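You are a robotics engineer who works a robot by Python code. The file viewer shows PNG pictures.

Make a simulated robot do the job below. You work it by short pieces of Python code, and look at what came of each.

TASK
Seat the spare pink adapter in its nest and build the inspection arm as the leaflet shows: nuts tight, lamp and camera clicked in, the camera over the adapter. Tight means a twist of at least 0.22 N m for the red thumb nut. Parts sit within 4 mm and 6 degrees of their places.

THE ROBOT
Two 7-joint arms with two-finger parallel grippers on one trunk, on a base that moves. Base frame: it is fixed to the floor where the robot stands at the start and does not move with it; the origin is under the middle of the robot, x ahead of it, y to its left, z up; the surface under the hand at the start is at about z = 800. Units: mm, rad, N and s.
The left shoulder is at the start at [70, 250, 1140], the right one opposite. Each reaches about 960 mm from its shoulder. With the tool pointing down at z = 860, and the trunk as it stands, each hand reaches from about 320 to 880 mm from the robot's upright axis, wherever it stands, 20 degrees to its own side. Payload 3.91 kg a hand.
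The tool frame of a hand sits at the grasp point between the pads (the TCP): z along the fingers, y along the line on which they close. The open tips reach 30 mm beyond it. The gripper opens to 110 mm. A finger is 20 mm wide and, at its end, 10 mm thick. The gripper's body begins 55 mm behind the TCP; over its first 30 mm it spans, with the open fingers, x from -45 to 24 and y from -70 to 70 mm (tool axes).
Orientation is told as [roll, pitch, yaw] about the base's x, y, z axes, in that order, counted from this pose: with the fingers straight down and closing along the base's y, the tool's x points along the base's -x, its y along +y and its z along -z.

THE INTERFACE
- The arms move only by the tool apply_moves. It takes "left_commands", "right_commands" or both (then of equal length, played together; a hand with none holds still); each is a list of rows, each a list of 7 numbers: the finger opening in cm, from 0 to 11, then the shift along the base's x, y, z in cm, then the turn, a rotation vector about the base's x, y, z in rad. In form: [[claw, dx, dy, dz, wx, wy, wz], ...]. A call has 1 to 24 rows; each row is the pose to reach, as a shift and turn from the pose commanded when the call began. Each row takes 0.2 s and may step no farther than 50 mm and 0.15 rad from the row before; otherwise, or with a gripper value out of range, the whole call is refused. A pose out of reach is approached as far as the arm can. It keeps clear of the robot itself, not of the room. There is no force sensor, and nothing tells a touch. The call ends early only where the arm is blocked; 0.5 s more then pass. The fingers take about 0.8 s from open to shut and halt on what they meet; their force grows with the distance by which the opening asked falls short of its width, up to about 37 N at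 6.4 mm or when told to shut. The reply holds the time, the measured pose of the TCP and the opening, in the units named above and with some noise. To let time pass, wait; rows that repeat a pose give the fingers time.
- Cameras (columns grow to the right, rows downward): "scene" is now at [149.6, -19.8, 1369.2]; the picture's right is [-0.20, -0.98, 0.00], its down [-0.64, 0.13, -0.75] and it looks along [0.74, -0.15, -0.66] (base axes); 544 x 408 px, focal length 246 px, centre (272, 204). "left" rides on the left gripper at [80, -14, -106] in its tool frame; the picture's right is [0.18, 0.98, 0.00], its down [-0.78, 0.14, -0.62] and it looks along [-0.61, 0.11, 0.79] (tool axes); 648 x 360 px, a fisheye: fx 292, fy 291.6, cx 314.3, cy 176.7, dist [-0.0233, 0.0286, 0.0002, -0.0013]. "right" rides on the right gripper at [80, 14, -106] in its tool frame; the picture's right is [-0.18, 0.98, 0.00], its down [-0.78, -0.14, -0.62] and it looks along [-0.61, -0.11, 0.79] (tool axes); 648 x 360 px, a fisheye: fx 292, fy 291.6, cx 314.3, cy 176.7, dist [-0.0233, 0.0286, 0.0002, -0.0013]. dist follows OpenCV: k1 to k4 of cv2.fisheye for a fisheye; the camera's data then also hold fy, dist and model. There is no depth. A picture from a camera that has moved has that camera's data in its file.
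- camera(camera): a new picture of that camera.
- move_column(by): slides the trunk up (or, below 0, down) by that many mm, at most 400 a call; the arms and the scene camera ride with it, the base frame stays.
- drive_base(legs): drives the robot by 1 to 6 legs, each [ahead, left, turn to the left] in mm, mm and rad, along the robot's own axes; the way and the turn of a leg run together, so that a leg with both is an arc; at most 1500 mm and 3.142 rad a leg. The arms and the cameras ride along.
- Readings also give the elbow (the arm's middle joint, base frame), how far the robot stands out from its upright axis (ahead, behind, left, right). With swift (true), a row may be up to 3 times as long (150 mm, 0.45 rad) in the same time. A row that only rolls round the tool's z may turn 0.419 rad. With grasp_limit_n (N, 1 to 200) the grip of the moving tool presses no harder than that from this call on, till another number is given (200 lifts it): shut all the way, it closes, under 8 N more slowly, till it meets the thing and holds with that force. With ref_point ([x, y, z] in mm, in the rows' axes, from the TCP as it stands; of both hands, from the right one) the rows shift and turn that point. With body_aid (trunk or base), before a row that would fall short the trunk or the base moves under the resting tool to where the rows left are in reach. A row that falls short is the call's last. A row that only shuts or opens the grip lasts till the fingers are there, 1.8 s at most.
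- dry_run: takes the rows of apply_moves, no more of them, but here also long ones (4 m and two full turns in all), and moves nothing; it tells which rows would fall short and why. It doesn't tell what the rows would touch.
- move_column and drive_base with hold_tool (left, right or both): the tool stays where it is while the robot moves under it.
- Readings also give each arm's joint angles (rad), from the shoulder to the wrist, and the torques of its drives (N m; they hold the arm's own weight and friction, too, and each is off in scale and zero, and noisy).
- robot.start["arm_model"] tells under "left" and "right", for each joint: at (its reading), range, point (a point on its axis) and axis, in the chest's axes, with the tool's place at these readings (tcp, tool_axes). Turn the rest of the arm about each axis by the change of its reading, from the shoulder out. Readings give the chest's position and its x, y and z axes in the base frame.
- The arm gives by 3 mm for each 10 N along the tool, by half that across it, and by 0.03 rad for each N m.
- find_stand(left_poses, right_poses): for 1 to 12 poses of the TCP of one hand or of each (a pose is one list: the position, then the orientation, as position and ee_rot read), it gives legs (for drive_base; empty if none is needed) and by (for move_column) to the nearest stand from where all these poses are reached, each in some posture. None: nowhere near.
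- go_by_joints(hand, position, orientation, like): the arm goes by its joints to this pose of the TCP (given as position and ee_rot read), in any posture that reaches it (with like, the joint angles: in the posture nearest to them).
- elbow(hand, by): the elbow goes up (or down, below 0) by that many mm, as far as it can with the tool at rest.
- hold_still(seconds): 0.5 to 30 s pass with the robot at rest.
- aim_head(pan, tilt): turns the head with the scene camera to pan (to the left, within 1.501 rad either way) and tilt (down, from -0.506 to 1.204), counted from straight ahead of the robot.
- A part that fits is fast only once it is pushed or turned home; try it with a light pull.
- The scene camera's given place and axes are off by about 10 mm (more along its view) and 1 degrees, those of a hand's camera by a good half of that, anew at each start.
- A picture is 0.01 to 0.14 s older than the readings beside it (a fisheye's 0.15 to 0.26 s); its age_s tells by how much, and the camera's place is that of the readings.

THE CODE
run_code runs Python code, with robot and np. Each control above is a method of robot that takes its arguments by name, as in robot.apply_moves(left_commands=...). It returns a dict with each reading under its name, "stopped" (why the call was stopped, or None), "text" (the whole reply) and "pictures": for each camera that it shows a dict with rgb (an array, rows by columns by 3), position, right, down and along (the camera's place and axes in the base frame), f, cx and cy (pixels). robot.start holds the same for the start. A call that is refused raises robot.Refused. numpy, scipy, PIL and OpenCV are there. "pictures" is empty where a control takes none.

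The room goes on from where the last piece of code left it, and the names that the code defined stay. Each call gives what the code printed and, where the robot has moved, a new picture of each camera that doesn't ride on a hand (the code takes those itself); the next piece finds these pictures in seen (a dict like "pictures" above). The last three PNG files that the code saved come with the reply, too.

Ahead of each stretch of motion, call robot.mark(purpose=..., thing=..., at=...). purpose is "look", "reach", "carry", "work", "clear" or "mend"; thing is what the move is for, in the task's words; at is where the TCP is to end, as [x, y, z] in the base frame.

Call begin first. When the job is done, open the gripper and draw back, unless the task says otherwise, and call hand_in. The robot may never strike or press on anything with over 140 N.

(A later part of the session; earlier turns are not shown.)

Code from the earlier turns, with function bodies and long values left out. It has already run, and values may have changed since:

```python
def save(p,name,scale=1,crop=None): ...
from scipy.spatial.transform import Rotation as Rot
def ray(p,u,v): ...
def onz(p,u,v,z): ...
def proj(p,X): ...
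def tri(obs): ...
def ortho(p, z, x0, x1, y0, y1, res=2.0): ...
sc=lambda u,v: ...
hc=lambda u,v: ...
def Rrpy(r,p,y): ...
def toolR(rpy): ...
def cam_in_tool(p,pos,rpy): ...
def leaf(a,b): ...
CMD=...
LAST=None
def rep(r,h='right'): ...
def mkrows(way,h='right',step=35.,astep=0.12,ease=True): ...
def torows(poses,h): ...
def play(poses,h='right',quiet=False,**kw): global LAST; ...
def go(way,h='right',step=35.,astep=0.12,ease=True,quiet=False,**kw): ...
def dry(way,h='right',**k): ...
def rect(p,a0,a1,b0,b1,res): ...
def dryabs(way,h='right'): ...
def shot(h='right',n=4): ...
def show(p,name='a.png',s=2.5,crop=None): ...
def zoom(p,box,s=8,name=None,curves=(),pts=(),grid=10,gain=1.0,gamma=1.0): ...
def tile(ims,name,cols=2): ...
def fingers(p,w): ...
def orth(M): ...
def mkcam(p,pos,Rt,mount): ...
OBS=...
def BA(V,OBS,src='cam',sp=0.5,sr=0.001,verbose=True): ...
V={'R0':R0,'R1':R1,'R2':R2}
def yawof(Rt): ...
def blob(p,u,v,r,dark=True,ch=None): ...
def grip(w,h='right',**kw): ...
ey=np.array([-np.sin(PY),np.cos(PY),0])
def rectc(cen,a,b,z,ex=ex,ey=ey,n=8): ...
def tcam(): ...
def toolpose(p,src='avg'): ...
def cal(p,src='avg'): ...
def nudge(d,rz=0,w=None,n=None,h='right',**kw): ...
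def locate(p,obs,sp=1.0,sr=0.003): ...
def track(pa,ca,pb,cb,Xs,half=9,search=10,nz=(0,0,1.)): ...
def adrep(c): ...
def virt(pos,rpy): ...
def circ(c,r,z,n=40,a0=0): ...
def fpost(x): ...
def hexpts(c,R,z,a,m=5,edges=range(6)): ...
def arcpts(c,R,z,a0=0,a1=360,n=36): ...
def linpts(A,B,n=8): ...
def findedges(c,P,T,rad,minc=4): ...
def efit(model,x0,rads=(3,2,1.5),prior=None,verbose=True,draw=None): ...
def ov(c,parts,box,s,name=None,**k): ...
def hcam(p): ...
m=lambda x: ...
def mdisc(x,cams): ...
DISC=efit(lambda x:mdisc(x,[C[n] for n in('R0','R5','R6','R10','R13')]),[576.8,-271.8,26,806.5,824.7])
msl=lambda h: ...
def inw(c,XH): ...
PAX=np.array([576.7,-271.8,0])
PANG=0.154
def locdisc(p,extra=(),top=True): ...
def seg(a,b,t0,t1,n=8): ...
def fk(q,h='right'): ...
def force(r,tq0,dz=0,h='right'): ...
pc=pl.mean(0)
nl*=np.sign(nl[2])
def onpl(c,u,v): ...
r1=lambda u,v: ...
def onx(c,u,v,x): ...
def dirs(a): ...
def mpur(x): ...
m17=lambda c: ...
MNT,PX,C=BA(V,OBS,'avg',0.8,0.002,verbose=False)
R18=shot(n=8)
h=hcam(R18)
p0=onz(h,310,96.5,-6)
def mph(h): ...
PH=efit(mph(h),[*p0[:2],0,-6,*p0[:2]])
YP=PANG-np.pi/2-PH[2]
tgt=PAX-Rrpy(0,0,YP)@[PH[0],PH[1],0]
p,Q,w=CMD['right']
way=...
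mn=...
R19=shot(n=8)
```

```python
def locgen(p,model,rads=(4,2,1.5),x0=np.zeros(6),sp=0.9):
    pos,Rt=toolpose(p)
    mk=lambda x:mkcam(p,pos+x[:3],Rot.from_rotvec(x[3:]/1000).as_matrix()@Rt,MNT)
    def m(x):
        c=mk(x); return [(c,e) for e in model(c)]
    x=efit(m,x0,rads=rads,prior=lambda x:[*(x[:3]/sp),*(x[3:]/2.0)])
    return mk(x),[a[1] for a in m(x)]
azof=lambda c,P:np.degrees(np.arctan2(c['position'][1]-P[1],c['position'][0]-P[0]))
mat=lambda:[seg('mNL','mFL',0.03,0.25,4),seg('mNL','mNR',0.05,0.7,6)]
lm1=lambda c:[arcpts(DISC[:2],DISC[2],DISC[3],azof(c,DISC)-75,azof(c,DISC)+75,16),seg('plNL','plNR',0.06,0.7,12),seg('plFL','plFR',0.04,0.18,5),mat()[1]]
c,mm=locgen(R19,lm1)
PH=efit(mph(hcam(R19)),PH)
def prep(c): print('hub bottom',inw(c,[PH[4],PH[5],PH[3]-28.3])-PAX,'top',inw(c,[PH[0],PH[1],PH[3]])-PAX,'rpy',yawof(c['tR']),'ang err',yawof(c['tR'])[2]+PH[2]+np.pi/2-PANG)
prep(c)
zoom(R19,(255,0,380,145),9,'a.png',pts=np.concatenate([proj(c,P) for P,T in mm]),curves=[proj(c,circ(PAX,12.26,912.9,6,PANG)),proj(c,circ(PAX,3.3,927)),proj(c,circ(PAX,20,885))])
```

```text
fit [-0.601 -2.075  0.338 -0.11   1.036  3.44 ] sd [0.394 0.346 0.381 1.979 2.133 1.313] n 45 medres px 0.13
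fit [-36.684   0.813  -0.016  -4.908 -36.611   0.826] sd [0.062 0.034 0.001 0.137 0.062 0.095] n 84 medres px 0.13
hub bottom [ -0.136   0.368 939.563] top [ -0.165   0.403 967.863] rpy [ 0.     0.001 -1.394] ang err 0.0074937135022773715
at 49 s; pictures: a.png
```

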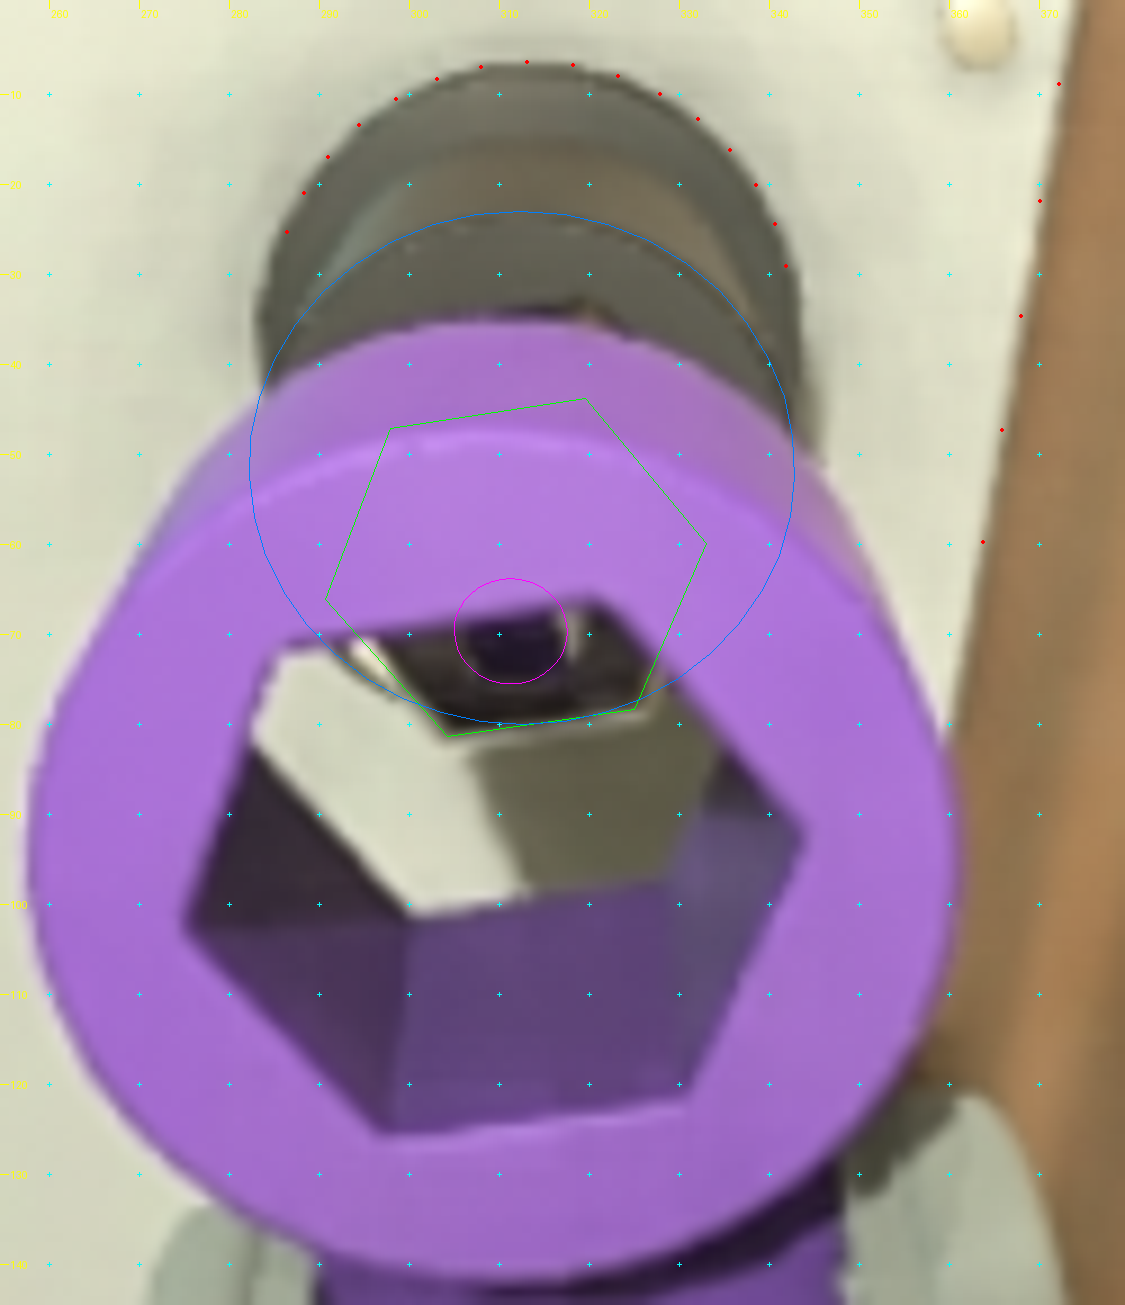

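```python
p,Q,w=CMD['right']
go([(p+[0.3,0.2,-22.5],Rrpy(0,0,-0.005)@Q,None)],step=9)
R20=shot(n=4)
lm2=lambda c:[arcpts(DISC[:2],DISC[2],DISC[3],azof(c,DISC)-60,azof(c,DISC)+60,16),seg('plNL','plNR',0.06,0.65,12),seg('plFL','plFR',0.03,0.17,5),seg('mNL','mNR',0.05,0.5,6)]
c,mm=locgen(R20,lm2); prep(c)
zoom(R20,(255,0,380,145),9,'a.png',pts=np.concatenate([proj(c,P) for P,T in mm]),curves=[proj(c,circ(PAX,12.26,912.9,6,PANG)),proj(c,circ(PAX,3.3,927)),proj(c,circ(PAX,20,885))])
```

```text
t 49.8 pos [581.0, -307.5, 949.1] rot [-0.003, 0.003, -1.405] w 27.0 stop None
  q [1.475, 0.963, -1.431, 1.805, -1.611, 1.639, -0.901] tq [16.48, 1.66, 11.6, 1.34, 0.0, 0.06, -0.04]
fit [ 0.009 -0.142  2.748  0.43   0.288  1.839] sd [0.303 0.286 0.348 1.901 1.838 1.328] n 45 medres px 0.13
hub bottom [ -1.      1.307 918.561] top [ -0.944   1.295 946.861] rpy [-0.002  0.003 -1.403] ang err -0.001629293629049261
at 50 s; pictures: scene, a.png
```

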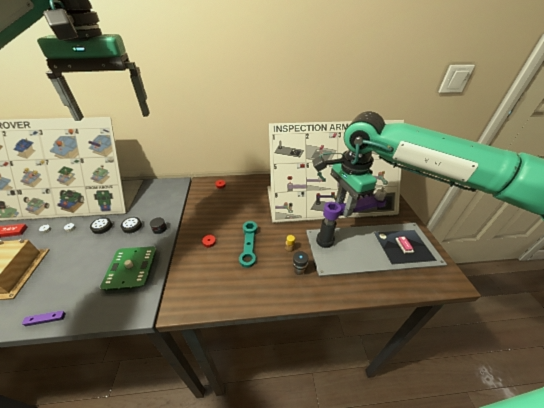

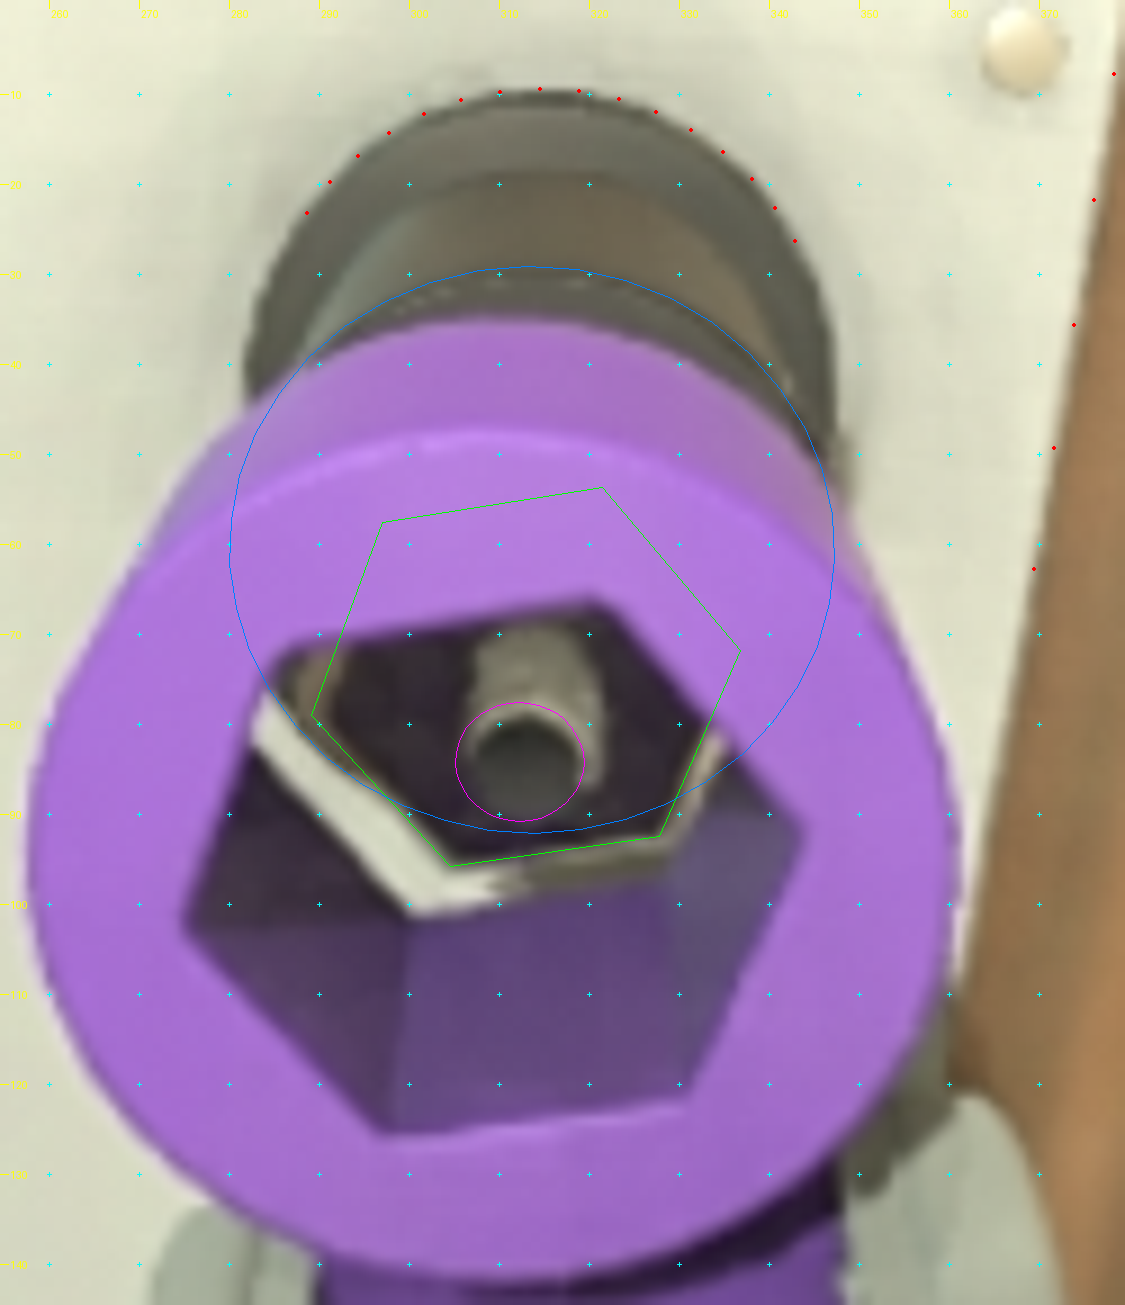

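```python
TQ0=np.array(LAST['right_joint torques'])
p,Q,w=CMD['right']
play([(p+[1.0,-1.1,-d],Q,w) for d in (1,4,8,12,16)])
print(force(LAST,TQ0,-30))
R21=shot(n=4); c,mm=locgen(R21,lm2); 
x=efit(mph(hcam(R21)),PH); prep(c)
zoom(R21,(255,0,380,145),7,'a.png',pts=np.concatenate([proj(c,P) for P,T in mm]))
```

```text
t 51.1 pos [582.2, -309.3, 932.9] rot [-0.003, 0.003, -1.405] w 27.0 stop None
  q [1.449, 0.963, -1.44, 1.798, -1.632, 1.613, -0.909] tq [16.41, 1.16, 12.08, 1.55, 0.06, 0.03, -0.03]
(array([ 0.1, -0.4, -0.5]), 0.01)
fit [0.139 0.429 2.111 0.891 0.63  3.327] sd [0.285 0.288 0.337 2.153 1.92  1.434] n 45 medres px 0.12
fit [-36.719   0.816  -0.015  -4.826 -36.621   0.779] sd [0.066 0.035 0.001 0.146 0.058 0.093] n 82 medres px 0.18
hub bottom [  0.474  -0.195 901.788] top [  0.542  -0.223 930.088] rpy [-0.003  0.004 -1.402] ang err -0.0008885764094582471
at 51 s; pictures: scene, a.png
```

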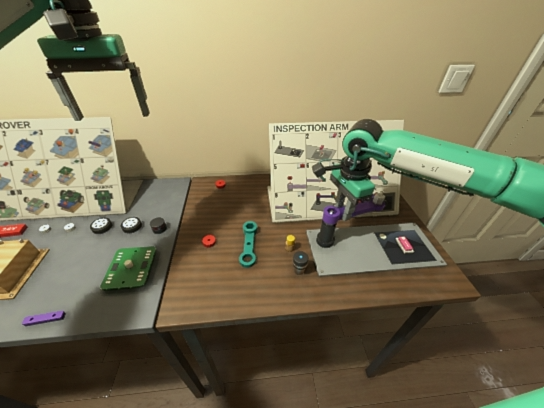

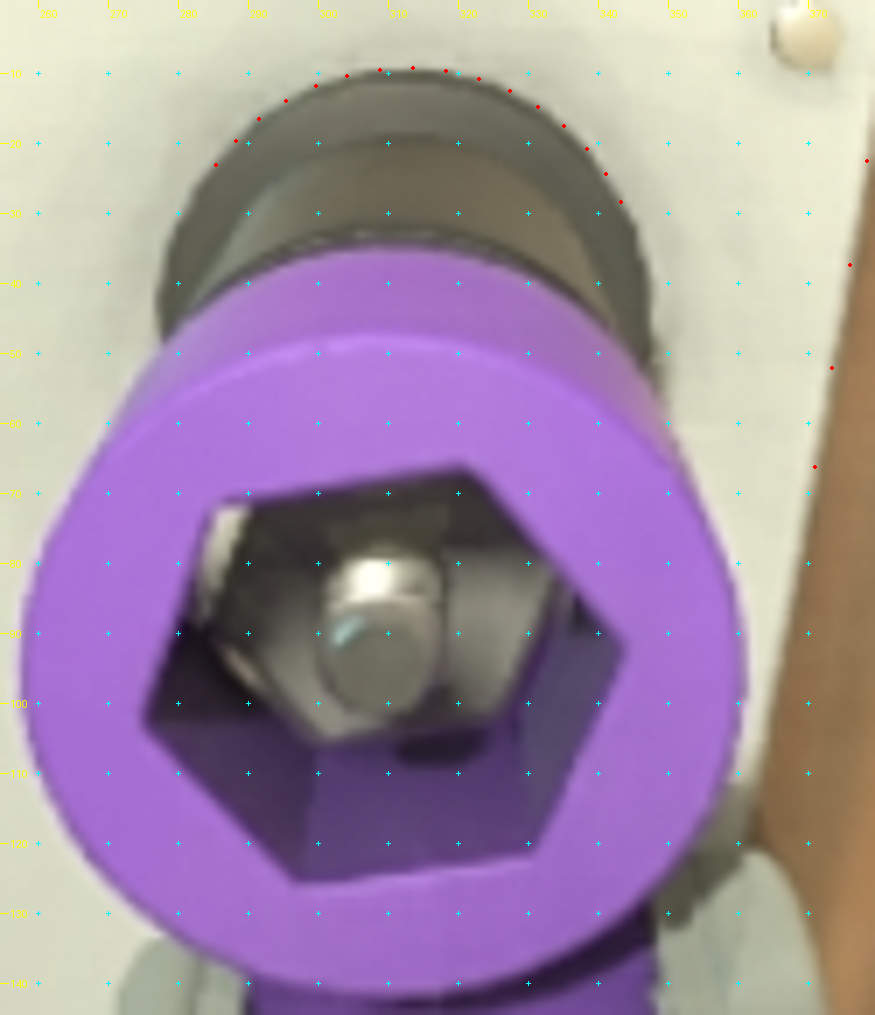

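```python
p,Q,w=CMD['right']
play([(p+[-0.1,0.1,-d],Q,w) for d in (4,10,14,16.5,18)])
print(force(LAST,TQ0,-30))
R22=shot(n=4); lm3=lambda c:[arcpts(DISC[:2],DISC[2],DISC[3],azof(c,DISC)-60,azof(c,DISC)+60,16),seg('plNL','plNR',0.06,0.55,12),seg('plFL','plFR',0.03,0.15,5),seg('mNL','mNR',0.05,0.3,4)]
c,mm=locgen(R22,lm3); 
x=efit(mph(hcam(R22)),PH); prep(c); C22=c
zoom(R22,(255,0,380,145),7,'a.png',pts=np.concatenate([proj(c,P) for P,T in mm]),curves=[proj(c,circ(PAX,12.26,912.9,6,PANG)),proj(c,circ(PAX,3.3,927))])
```

```text
t 52.3 pos [582.9, -308.5, 919.5] rot [0.002, 0.006, -1.405] w 27.0 stop None
  q [1.424, 0.965, -1.447, 1.796, -1.651, 1.587, -0.909] tq [11.75, 1.63, 7.24, 2.12, 0.54, 0.25, -0.11]
(array([ 2.4, -1. ,  9.1]), -0.07)
fit [ 0.187 -0.484 -0.202 -0.201  0.213  0.674] sd [0.243 0.217 0.275 1.836 1.801 1.307] n 43 medres px 0.12
fit [-37.008   0.854  -0.011  -4.459 -36.669   0.812] sd [0.098 0.037 0.002 0.178 0.058 0.092] n 82 medres px 0.22
hub bottom [  0.021  -0.086 885.792] top [ -0.021  -0.163 914.092] rpy [ 0.001  0.005 -1.405] ang err -0.0036470775135112043
at 52 s; pictures: scene, a.png
```

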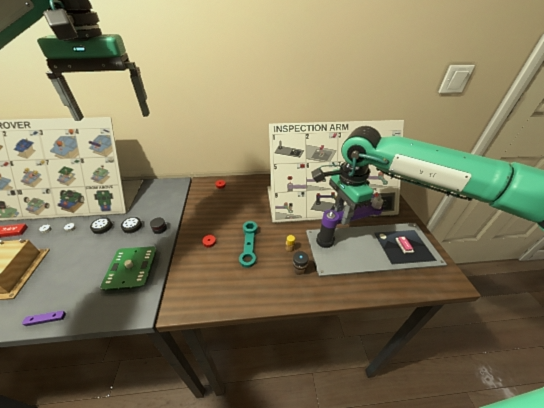

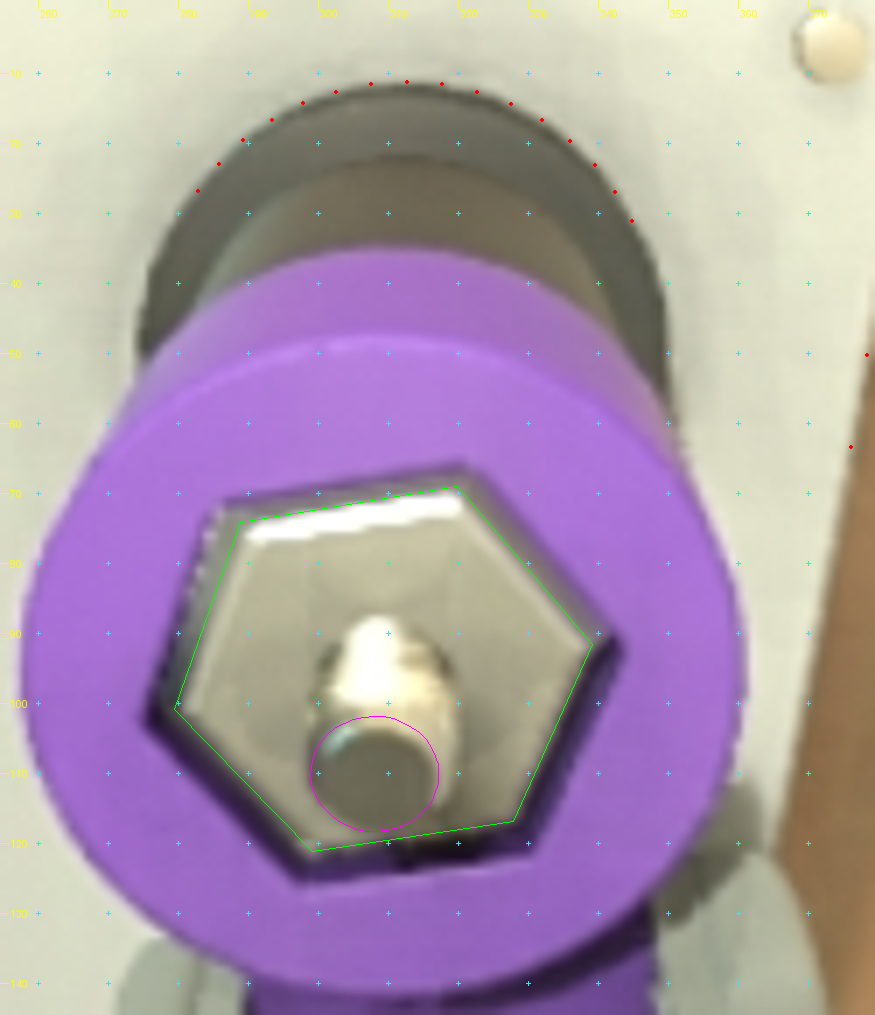

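```python
robot.mark(purpose='clear',thing='purple link',at=[582,-306,962])
p,Q,w=CMD['right']
play([(p+[0,0,1.0],Q,36.),(p+[0,0,1.5],Q,44.),(p+[0,0,12],Q,48.),(p+[0,3,45],Q,50.)],quiet=True)
robot.mark(purpose='reach',thing='red thumb nut',at=[643.5,59.4,831.5])
go([([590,-250,975],[0,0,-1.1],52),([615,-80,945],[0,0,-0.2],54),([643,52,890],[0,0,0.4],54),([644,59.5,866],[0,0,0.45],54)],step=38,astep=0.135)
R23=shot(n=8); show(R23,'a.png',3); S3=shot('scene',8); save(S3,'b.png',6,(290,180,460,290))
```

```text
t 57.9 pos [641.0, 60.9, 864.5] rot [-0.001, 0.005, 0.452] w 53.1 stop None
  q [1.421, 0.093, -1.557, 1.232, -1.714, 1.524, -2.449] tq [21.23, -0.34, 10.38, 2.21, 0.06, 0.09, -0.02]
at 58 s; pictures: scene, a.png, b.png
```

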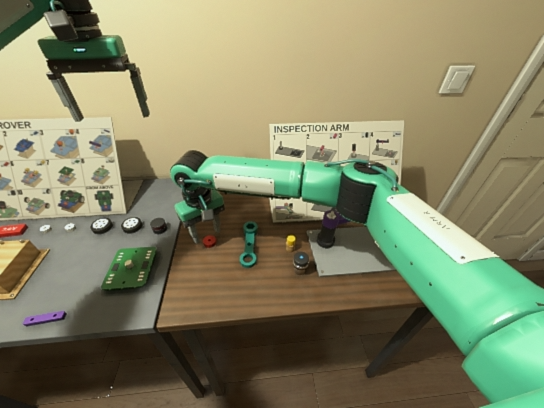

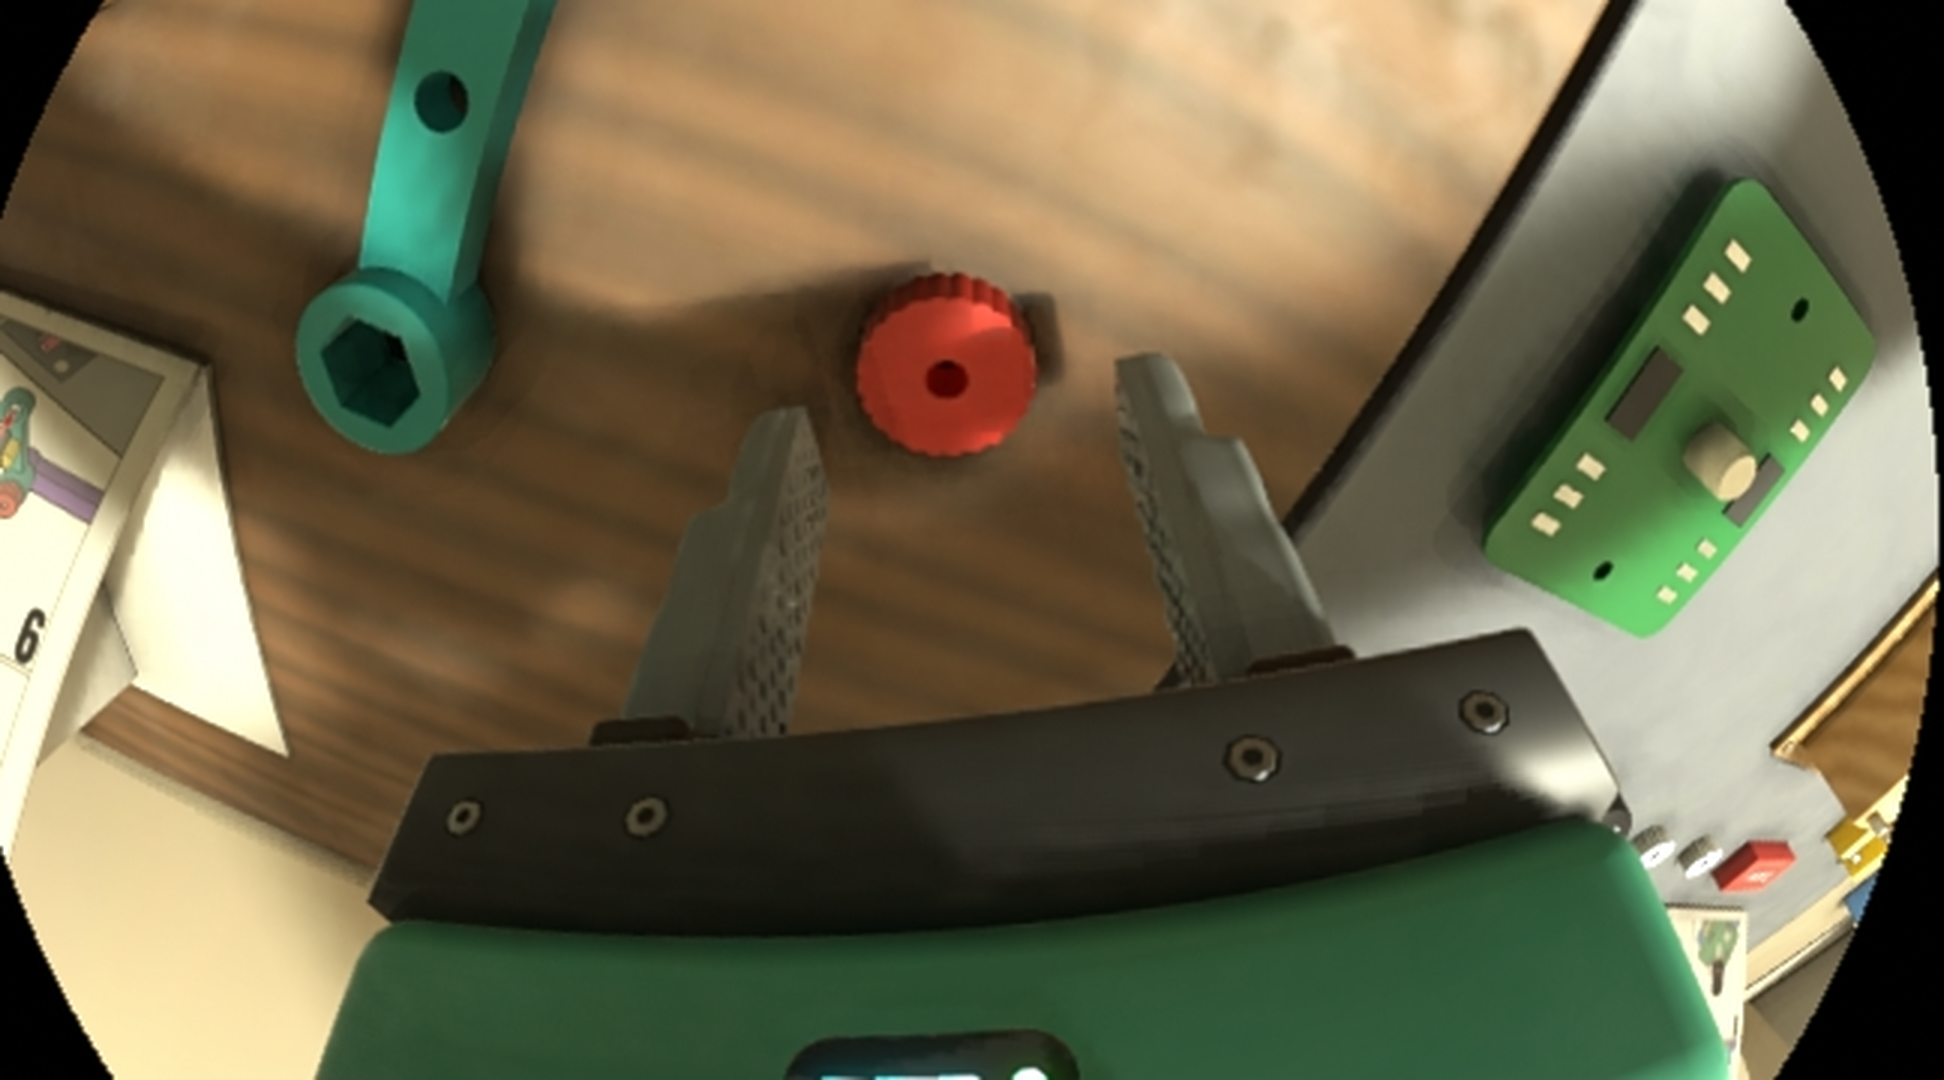

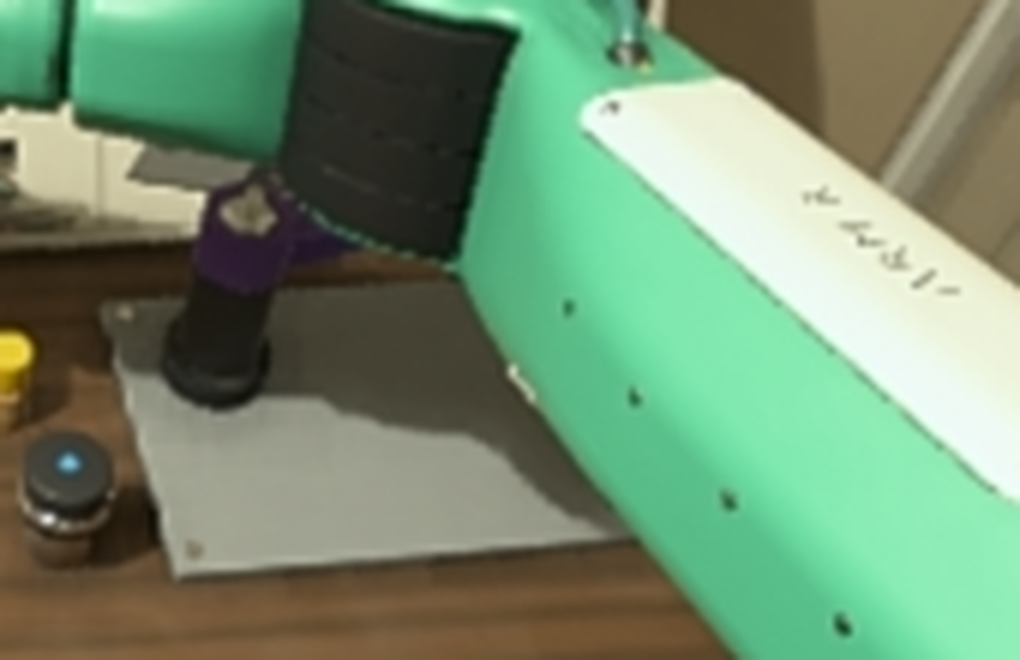

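```python
V['R23']=R23
OBS['nut1']['R23']=blob(R23,315.3,126,12,True,0)
c=cal(R23); x=efit(lambda x:[(c,hexpts(x[:2],x[3],823.3,x[2]))],[*onz(c,123,123.5,823.3)[:2],0.3,12])
OBS['thex']['R23']=tuple(proj(c,[x[0],x[1],823.3])[0]); OBS['nine']['R23']=(9.7,211.8)
del OBS['nine']['R23']
MNT,PX,C=BA(V,OBS,'avg',0.8,0.002,verbose=False); print(MNT,PX['nut1'],PX['thex'],C['R23']['tp'],toolpose(R23)[0],CMD['right'][0])
c=C['R23']
def mn(x):
    out=[]
    for k in('R23','R2','R3'):
        cc=C[k];az=azof(cc,x); out+=[(cc,arcpts(x[:2],x[2],x[3],n=48)),(cc,arcpts(x[:2],x[2],x[4],az-50,az+50,16)),(cc,arcpts(x[:2],x[5],x[3],n=12))]
    return out
NUT=efit(mn,[*PX['nut1'][:2],17.6,812.3,799,4.2])
tile([ov(c,[a[1] for a in mn(NUT)[:3]],(275,80,355,160),9),ov(c,[hexpts(PX['thex'][:2],x[3],PX['thex'][2],x[2])],(90,80,170,160),9)],'a.png')
```

```text
fit [665.333 -65.364   0.329  14.108] sd [0.077 0.084 0.017 0.069] n 29 medres px 0.1
[-0.285 -2.234  1.888  0.007  0.006 -0.   ] [643.238  59.27  813.14 ] [665.02  -63.774 823.567] [641.424  62.547 864.055] [640.972  62.057 864.716] [644.   59.5 866. ]
fit [643.217  59.267  17.935 813.308 799.912   4.142] sd [0.072 0.037 0.03  0.107 0.152 0.046] n 228 medres px 0.24
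at 58 s; pictures: a.png
```

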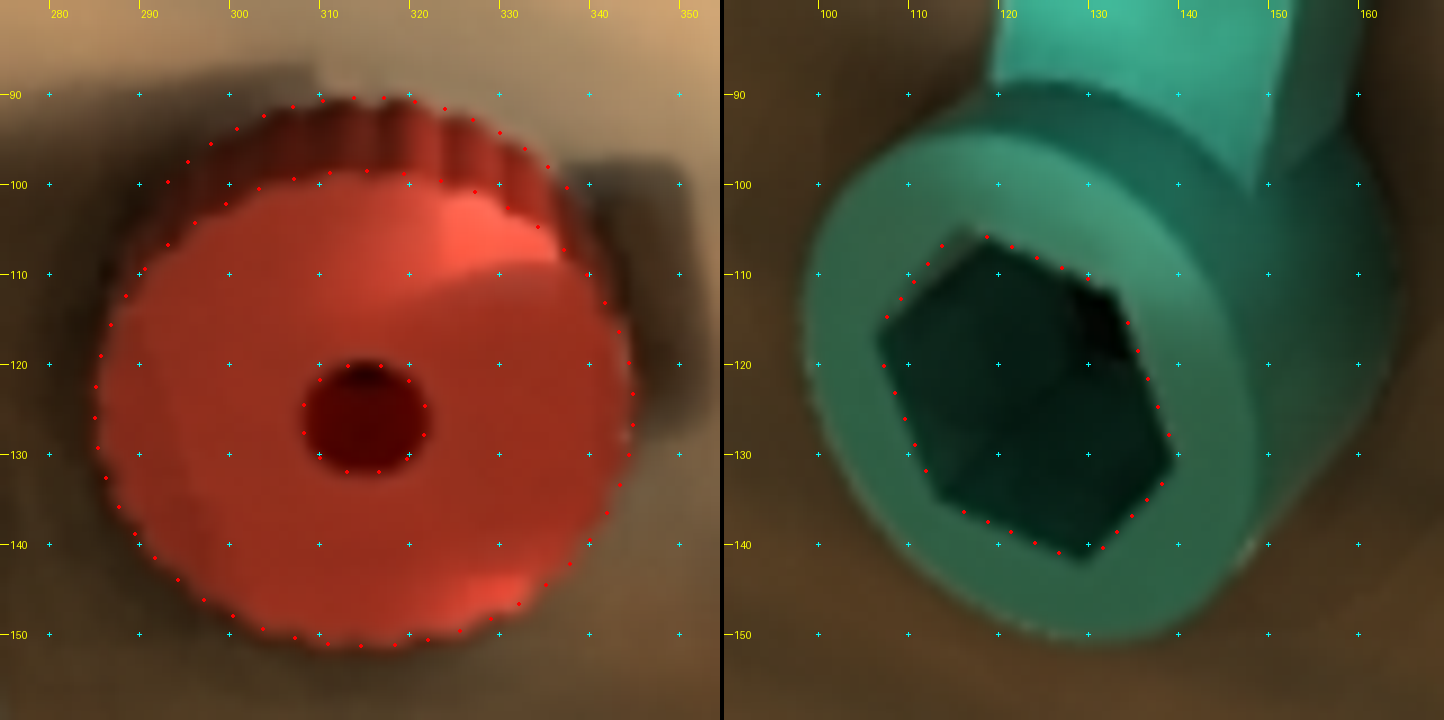

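```python
p,Q,w=CMD['right']
go([(p+[0.6,-2.0,-32],None,46)],step=14)
R24=shot(n=4); h=hcam(R24)
def mnh(h,hh=13.5): return lambda x:[(h,arcpts(x[:2],17.95,x[2],120,240,20)),(h,arcpts(x[:2],17.95,x[2],-50,50,16)),(h,arcpts(x[:2],17.95,x[2]-hh,135,225,16)),(h,arcpts(x[:2],4.17,x[2],n=16))]
uv=blob(R24,*proj(h,[0,0,-19])[0],14,True,0); p0=onz(h,*uv,-19)
NH=efit(mnh(h),p0); print(cal(R24)['tp'])
ov(h,[a[1] for a in mnh(h)(NH)],(260,90,385,190),9,'a.png')
```

```text
t 59.4 pos [642.4, 57.7, 832.3] rot [-0.002, 0.0, 0.451] w 46.1 stop None
  q [1.382, 0.093, -1.581, 1.218, -1.744, 1.478, -2.459] tq [21.54, -1.26, 10.57, 2.11, 0.12, 0.16, -0.01]
fit [  2.296  -0.069 -20.465] sd [0.156 0.052 0.26 ] n 67 medres px 0.24
[641.964  58.775 832.905]
at 59 s; pictures: scene, a.png
```

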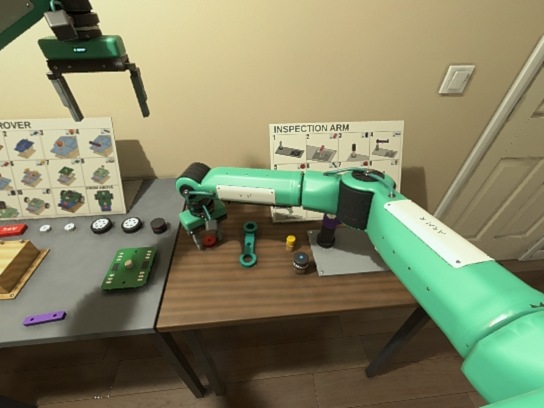

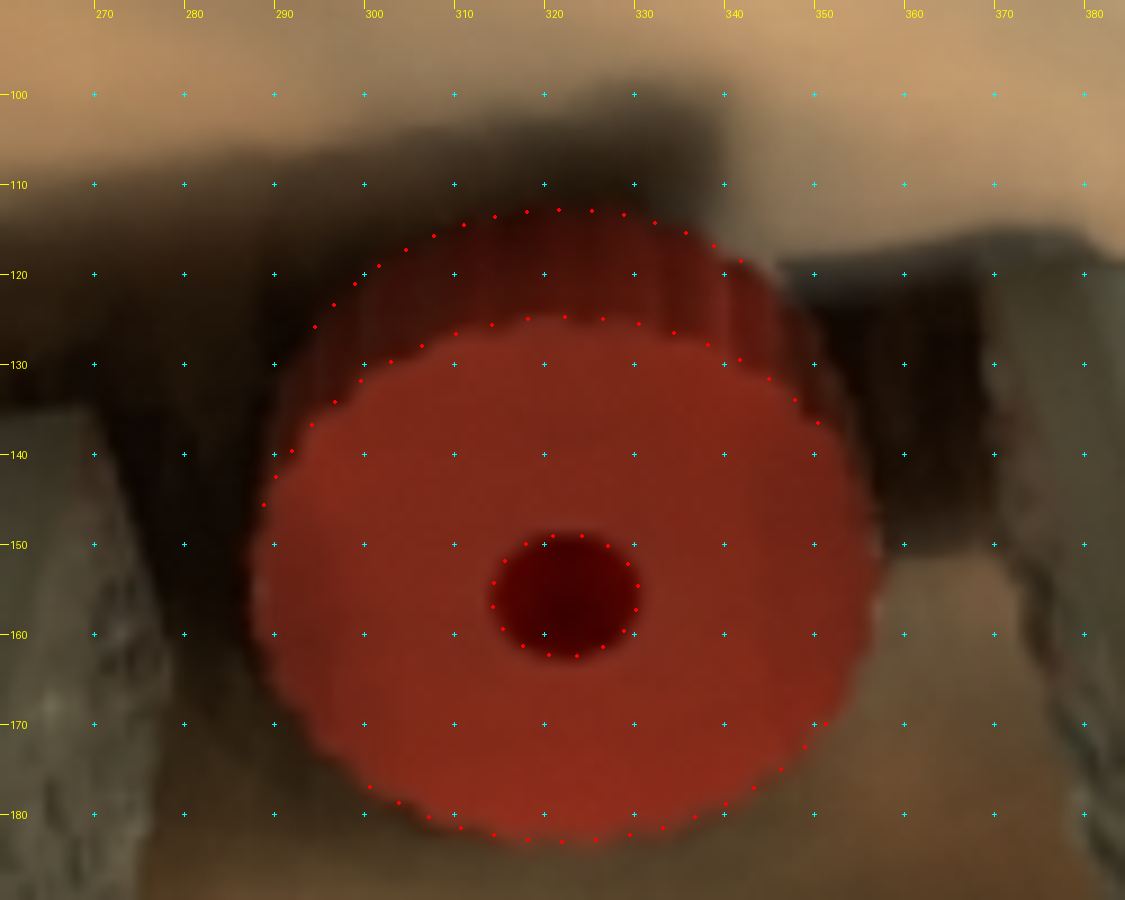

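```python
p,Q,w=CMD['right']; p2=p+Q@[1.9,0,0]+[0,0,-0.5]
play([(p2,Q,42.),(p2,Q,0.)],grasp_limit_n=25)
R25=shot(n=4); h=hcam(R25)
uv=blob(R25,*proj(h,[0,0,-19])[0],14,True,0); p0=onz(h,*uv,-19.5)
NH=efit(mnh(h),p0); print(cal(R25)['tp'])
ov(h,[a[1] for a in mnh(h)(NH)],(260,90,385,190),7,'a.png')
```

```text
t 60.4 pos [643.1, 59.1, 834.3] rot [-0.002, 0.005, 0.452] w 35.1 stop None
  q [1.382, 0.086, -1.583, 1.206, -1.74, 1.482, -2.464] tq [21.46, -0.27, 10.17, 2.38, 0.11, 0.14, -0.04]
fit [  0.281   0.047 -19.721] sd [0.162 0.054 0.276] n 68 medres px 0.24
[642.777  59.99  833.692]
at 60 s; pictures: scene, a.png
```

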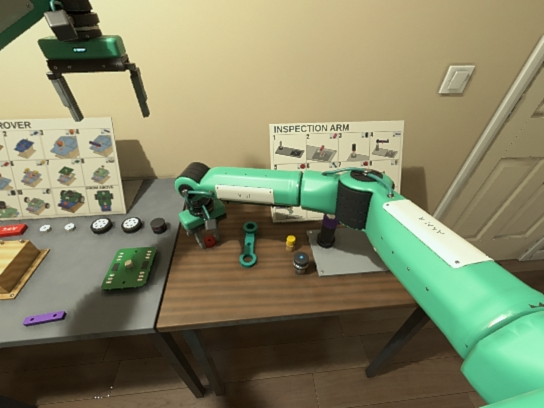

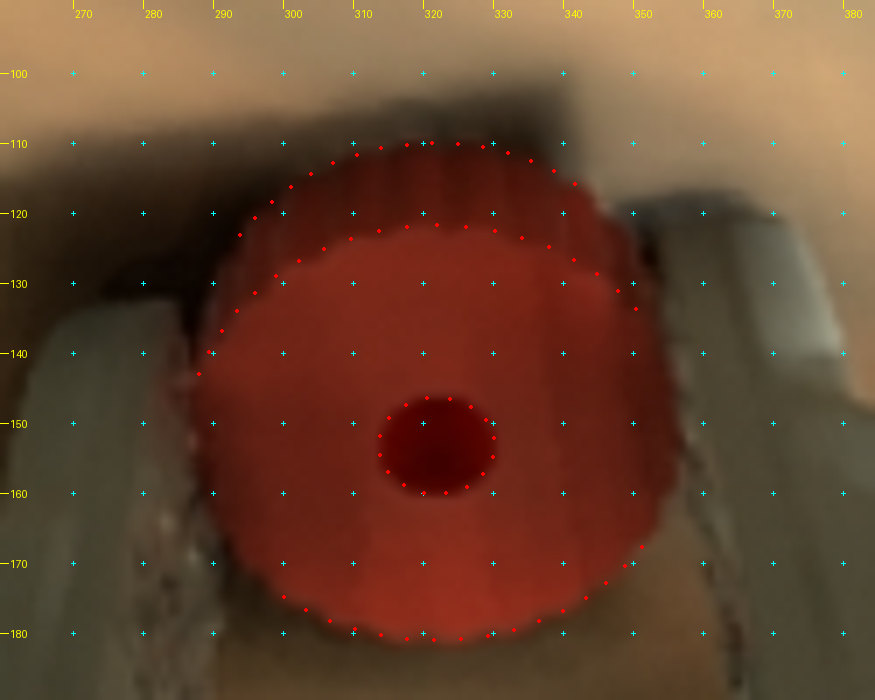

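```python
robot.mark(purpose='carry',thing='red thumb nut',at=[576.7,-271.8,958])
p,Q,w=CMD['right']
go([(p+[-2,-5,40],None,None),([615,-80,950],None,None),([585,-225,982],None,None),([578,-268,978],None,None),([577.5,-272,967],[0,0,0.45],None)],step=36)
R26=shot(n=8); show(R26,'a.png',3)
```

```text
t 64.1 pos [575.6, -273.8, 966.9] rot [-0.001, 0.001, 0.451] w 35.1 stop None
  q [1.511, 0.909, -1.44, 1.834, -1.588, 1.66, -2.67] tq [16.57, 0.64, 11.3, 1.34, 0.03, 0.13, 0.0]
at 64 s; pictures: scene, a.png
```

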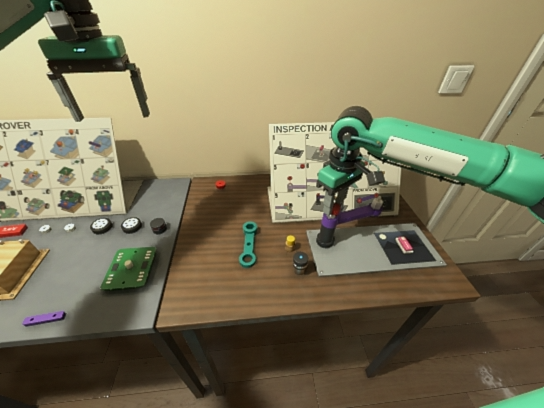

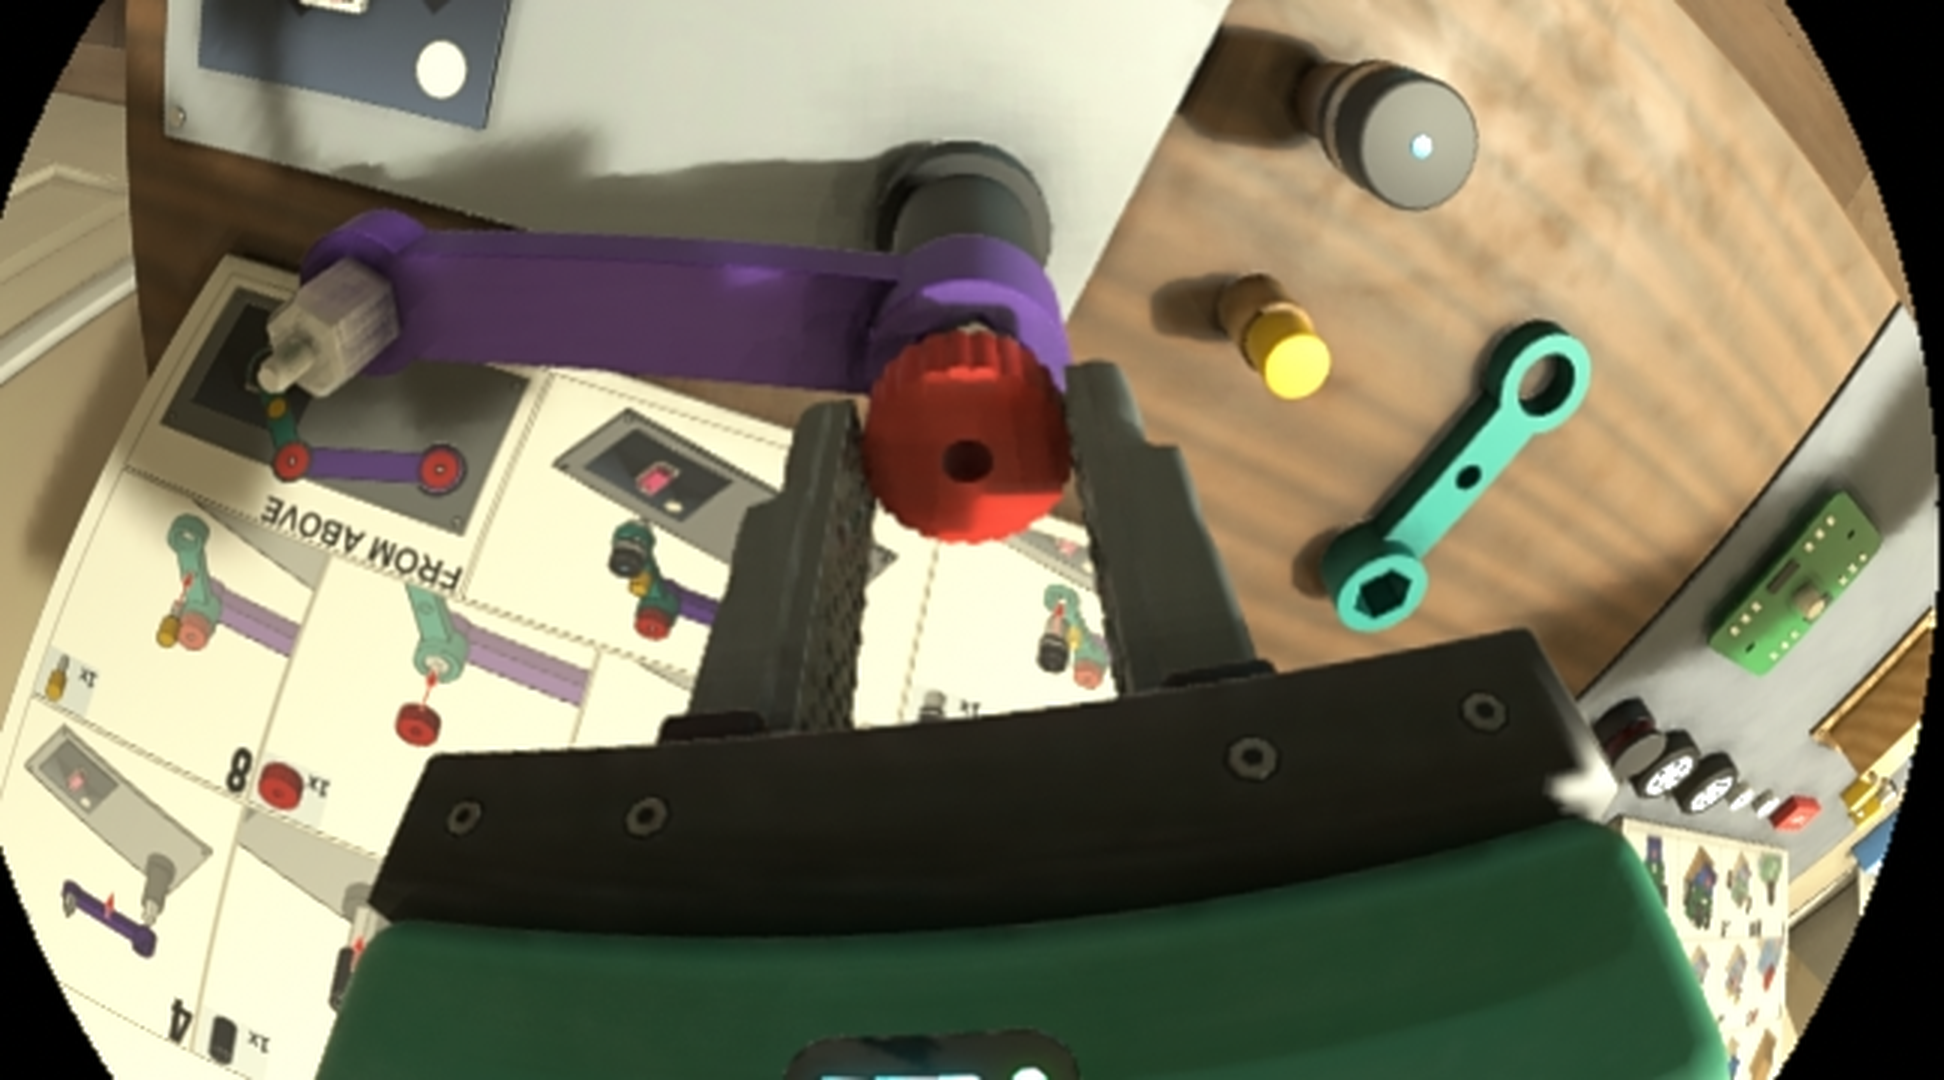

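```python
V['R26']=R26
tile([zoom(R26,(145,28,175,58),14),zoom(R26,(52,8,82,38),14),zoom(R26,(138,160,168,190),14),zoom(R26,(40,30,70,60),14),zoom(R26,(160,110,190,140),14),zoom(R26,(440,182,480,215),11)],'b.png',3)
zoom(R26,(75,62,150,140),14,'c.png')
c=cal(R26)
zoom(R26,(275,40,375,190),8,'a.png',curves=[proj(c,circ(PAX,20.9,913.7)),proj(c,circ(PAX,20.9,885.4)),proj(c,circ(DISC,DISC[2],DISC[3])),proj(c,circ(DISC,DISC[2],DISC[4]))],gamma=0.7)
```

```text
at 64 s; pictures: b.png, c.png, a.png
```

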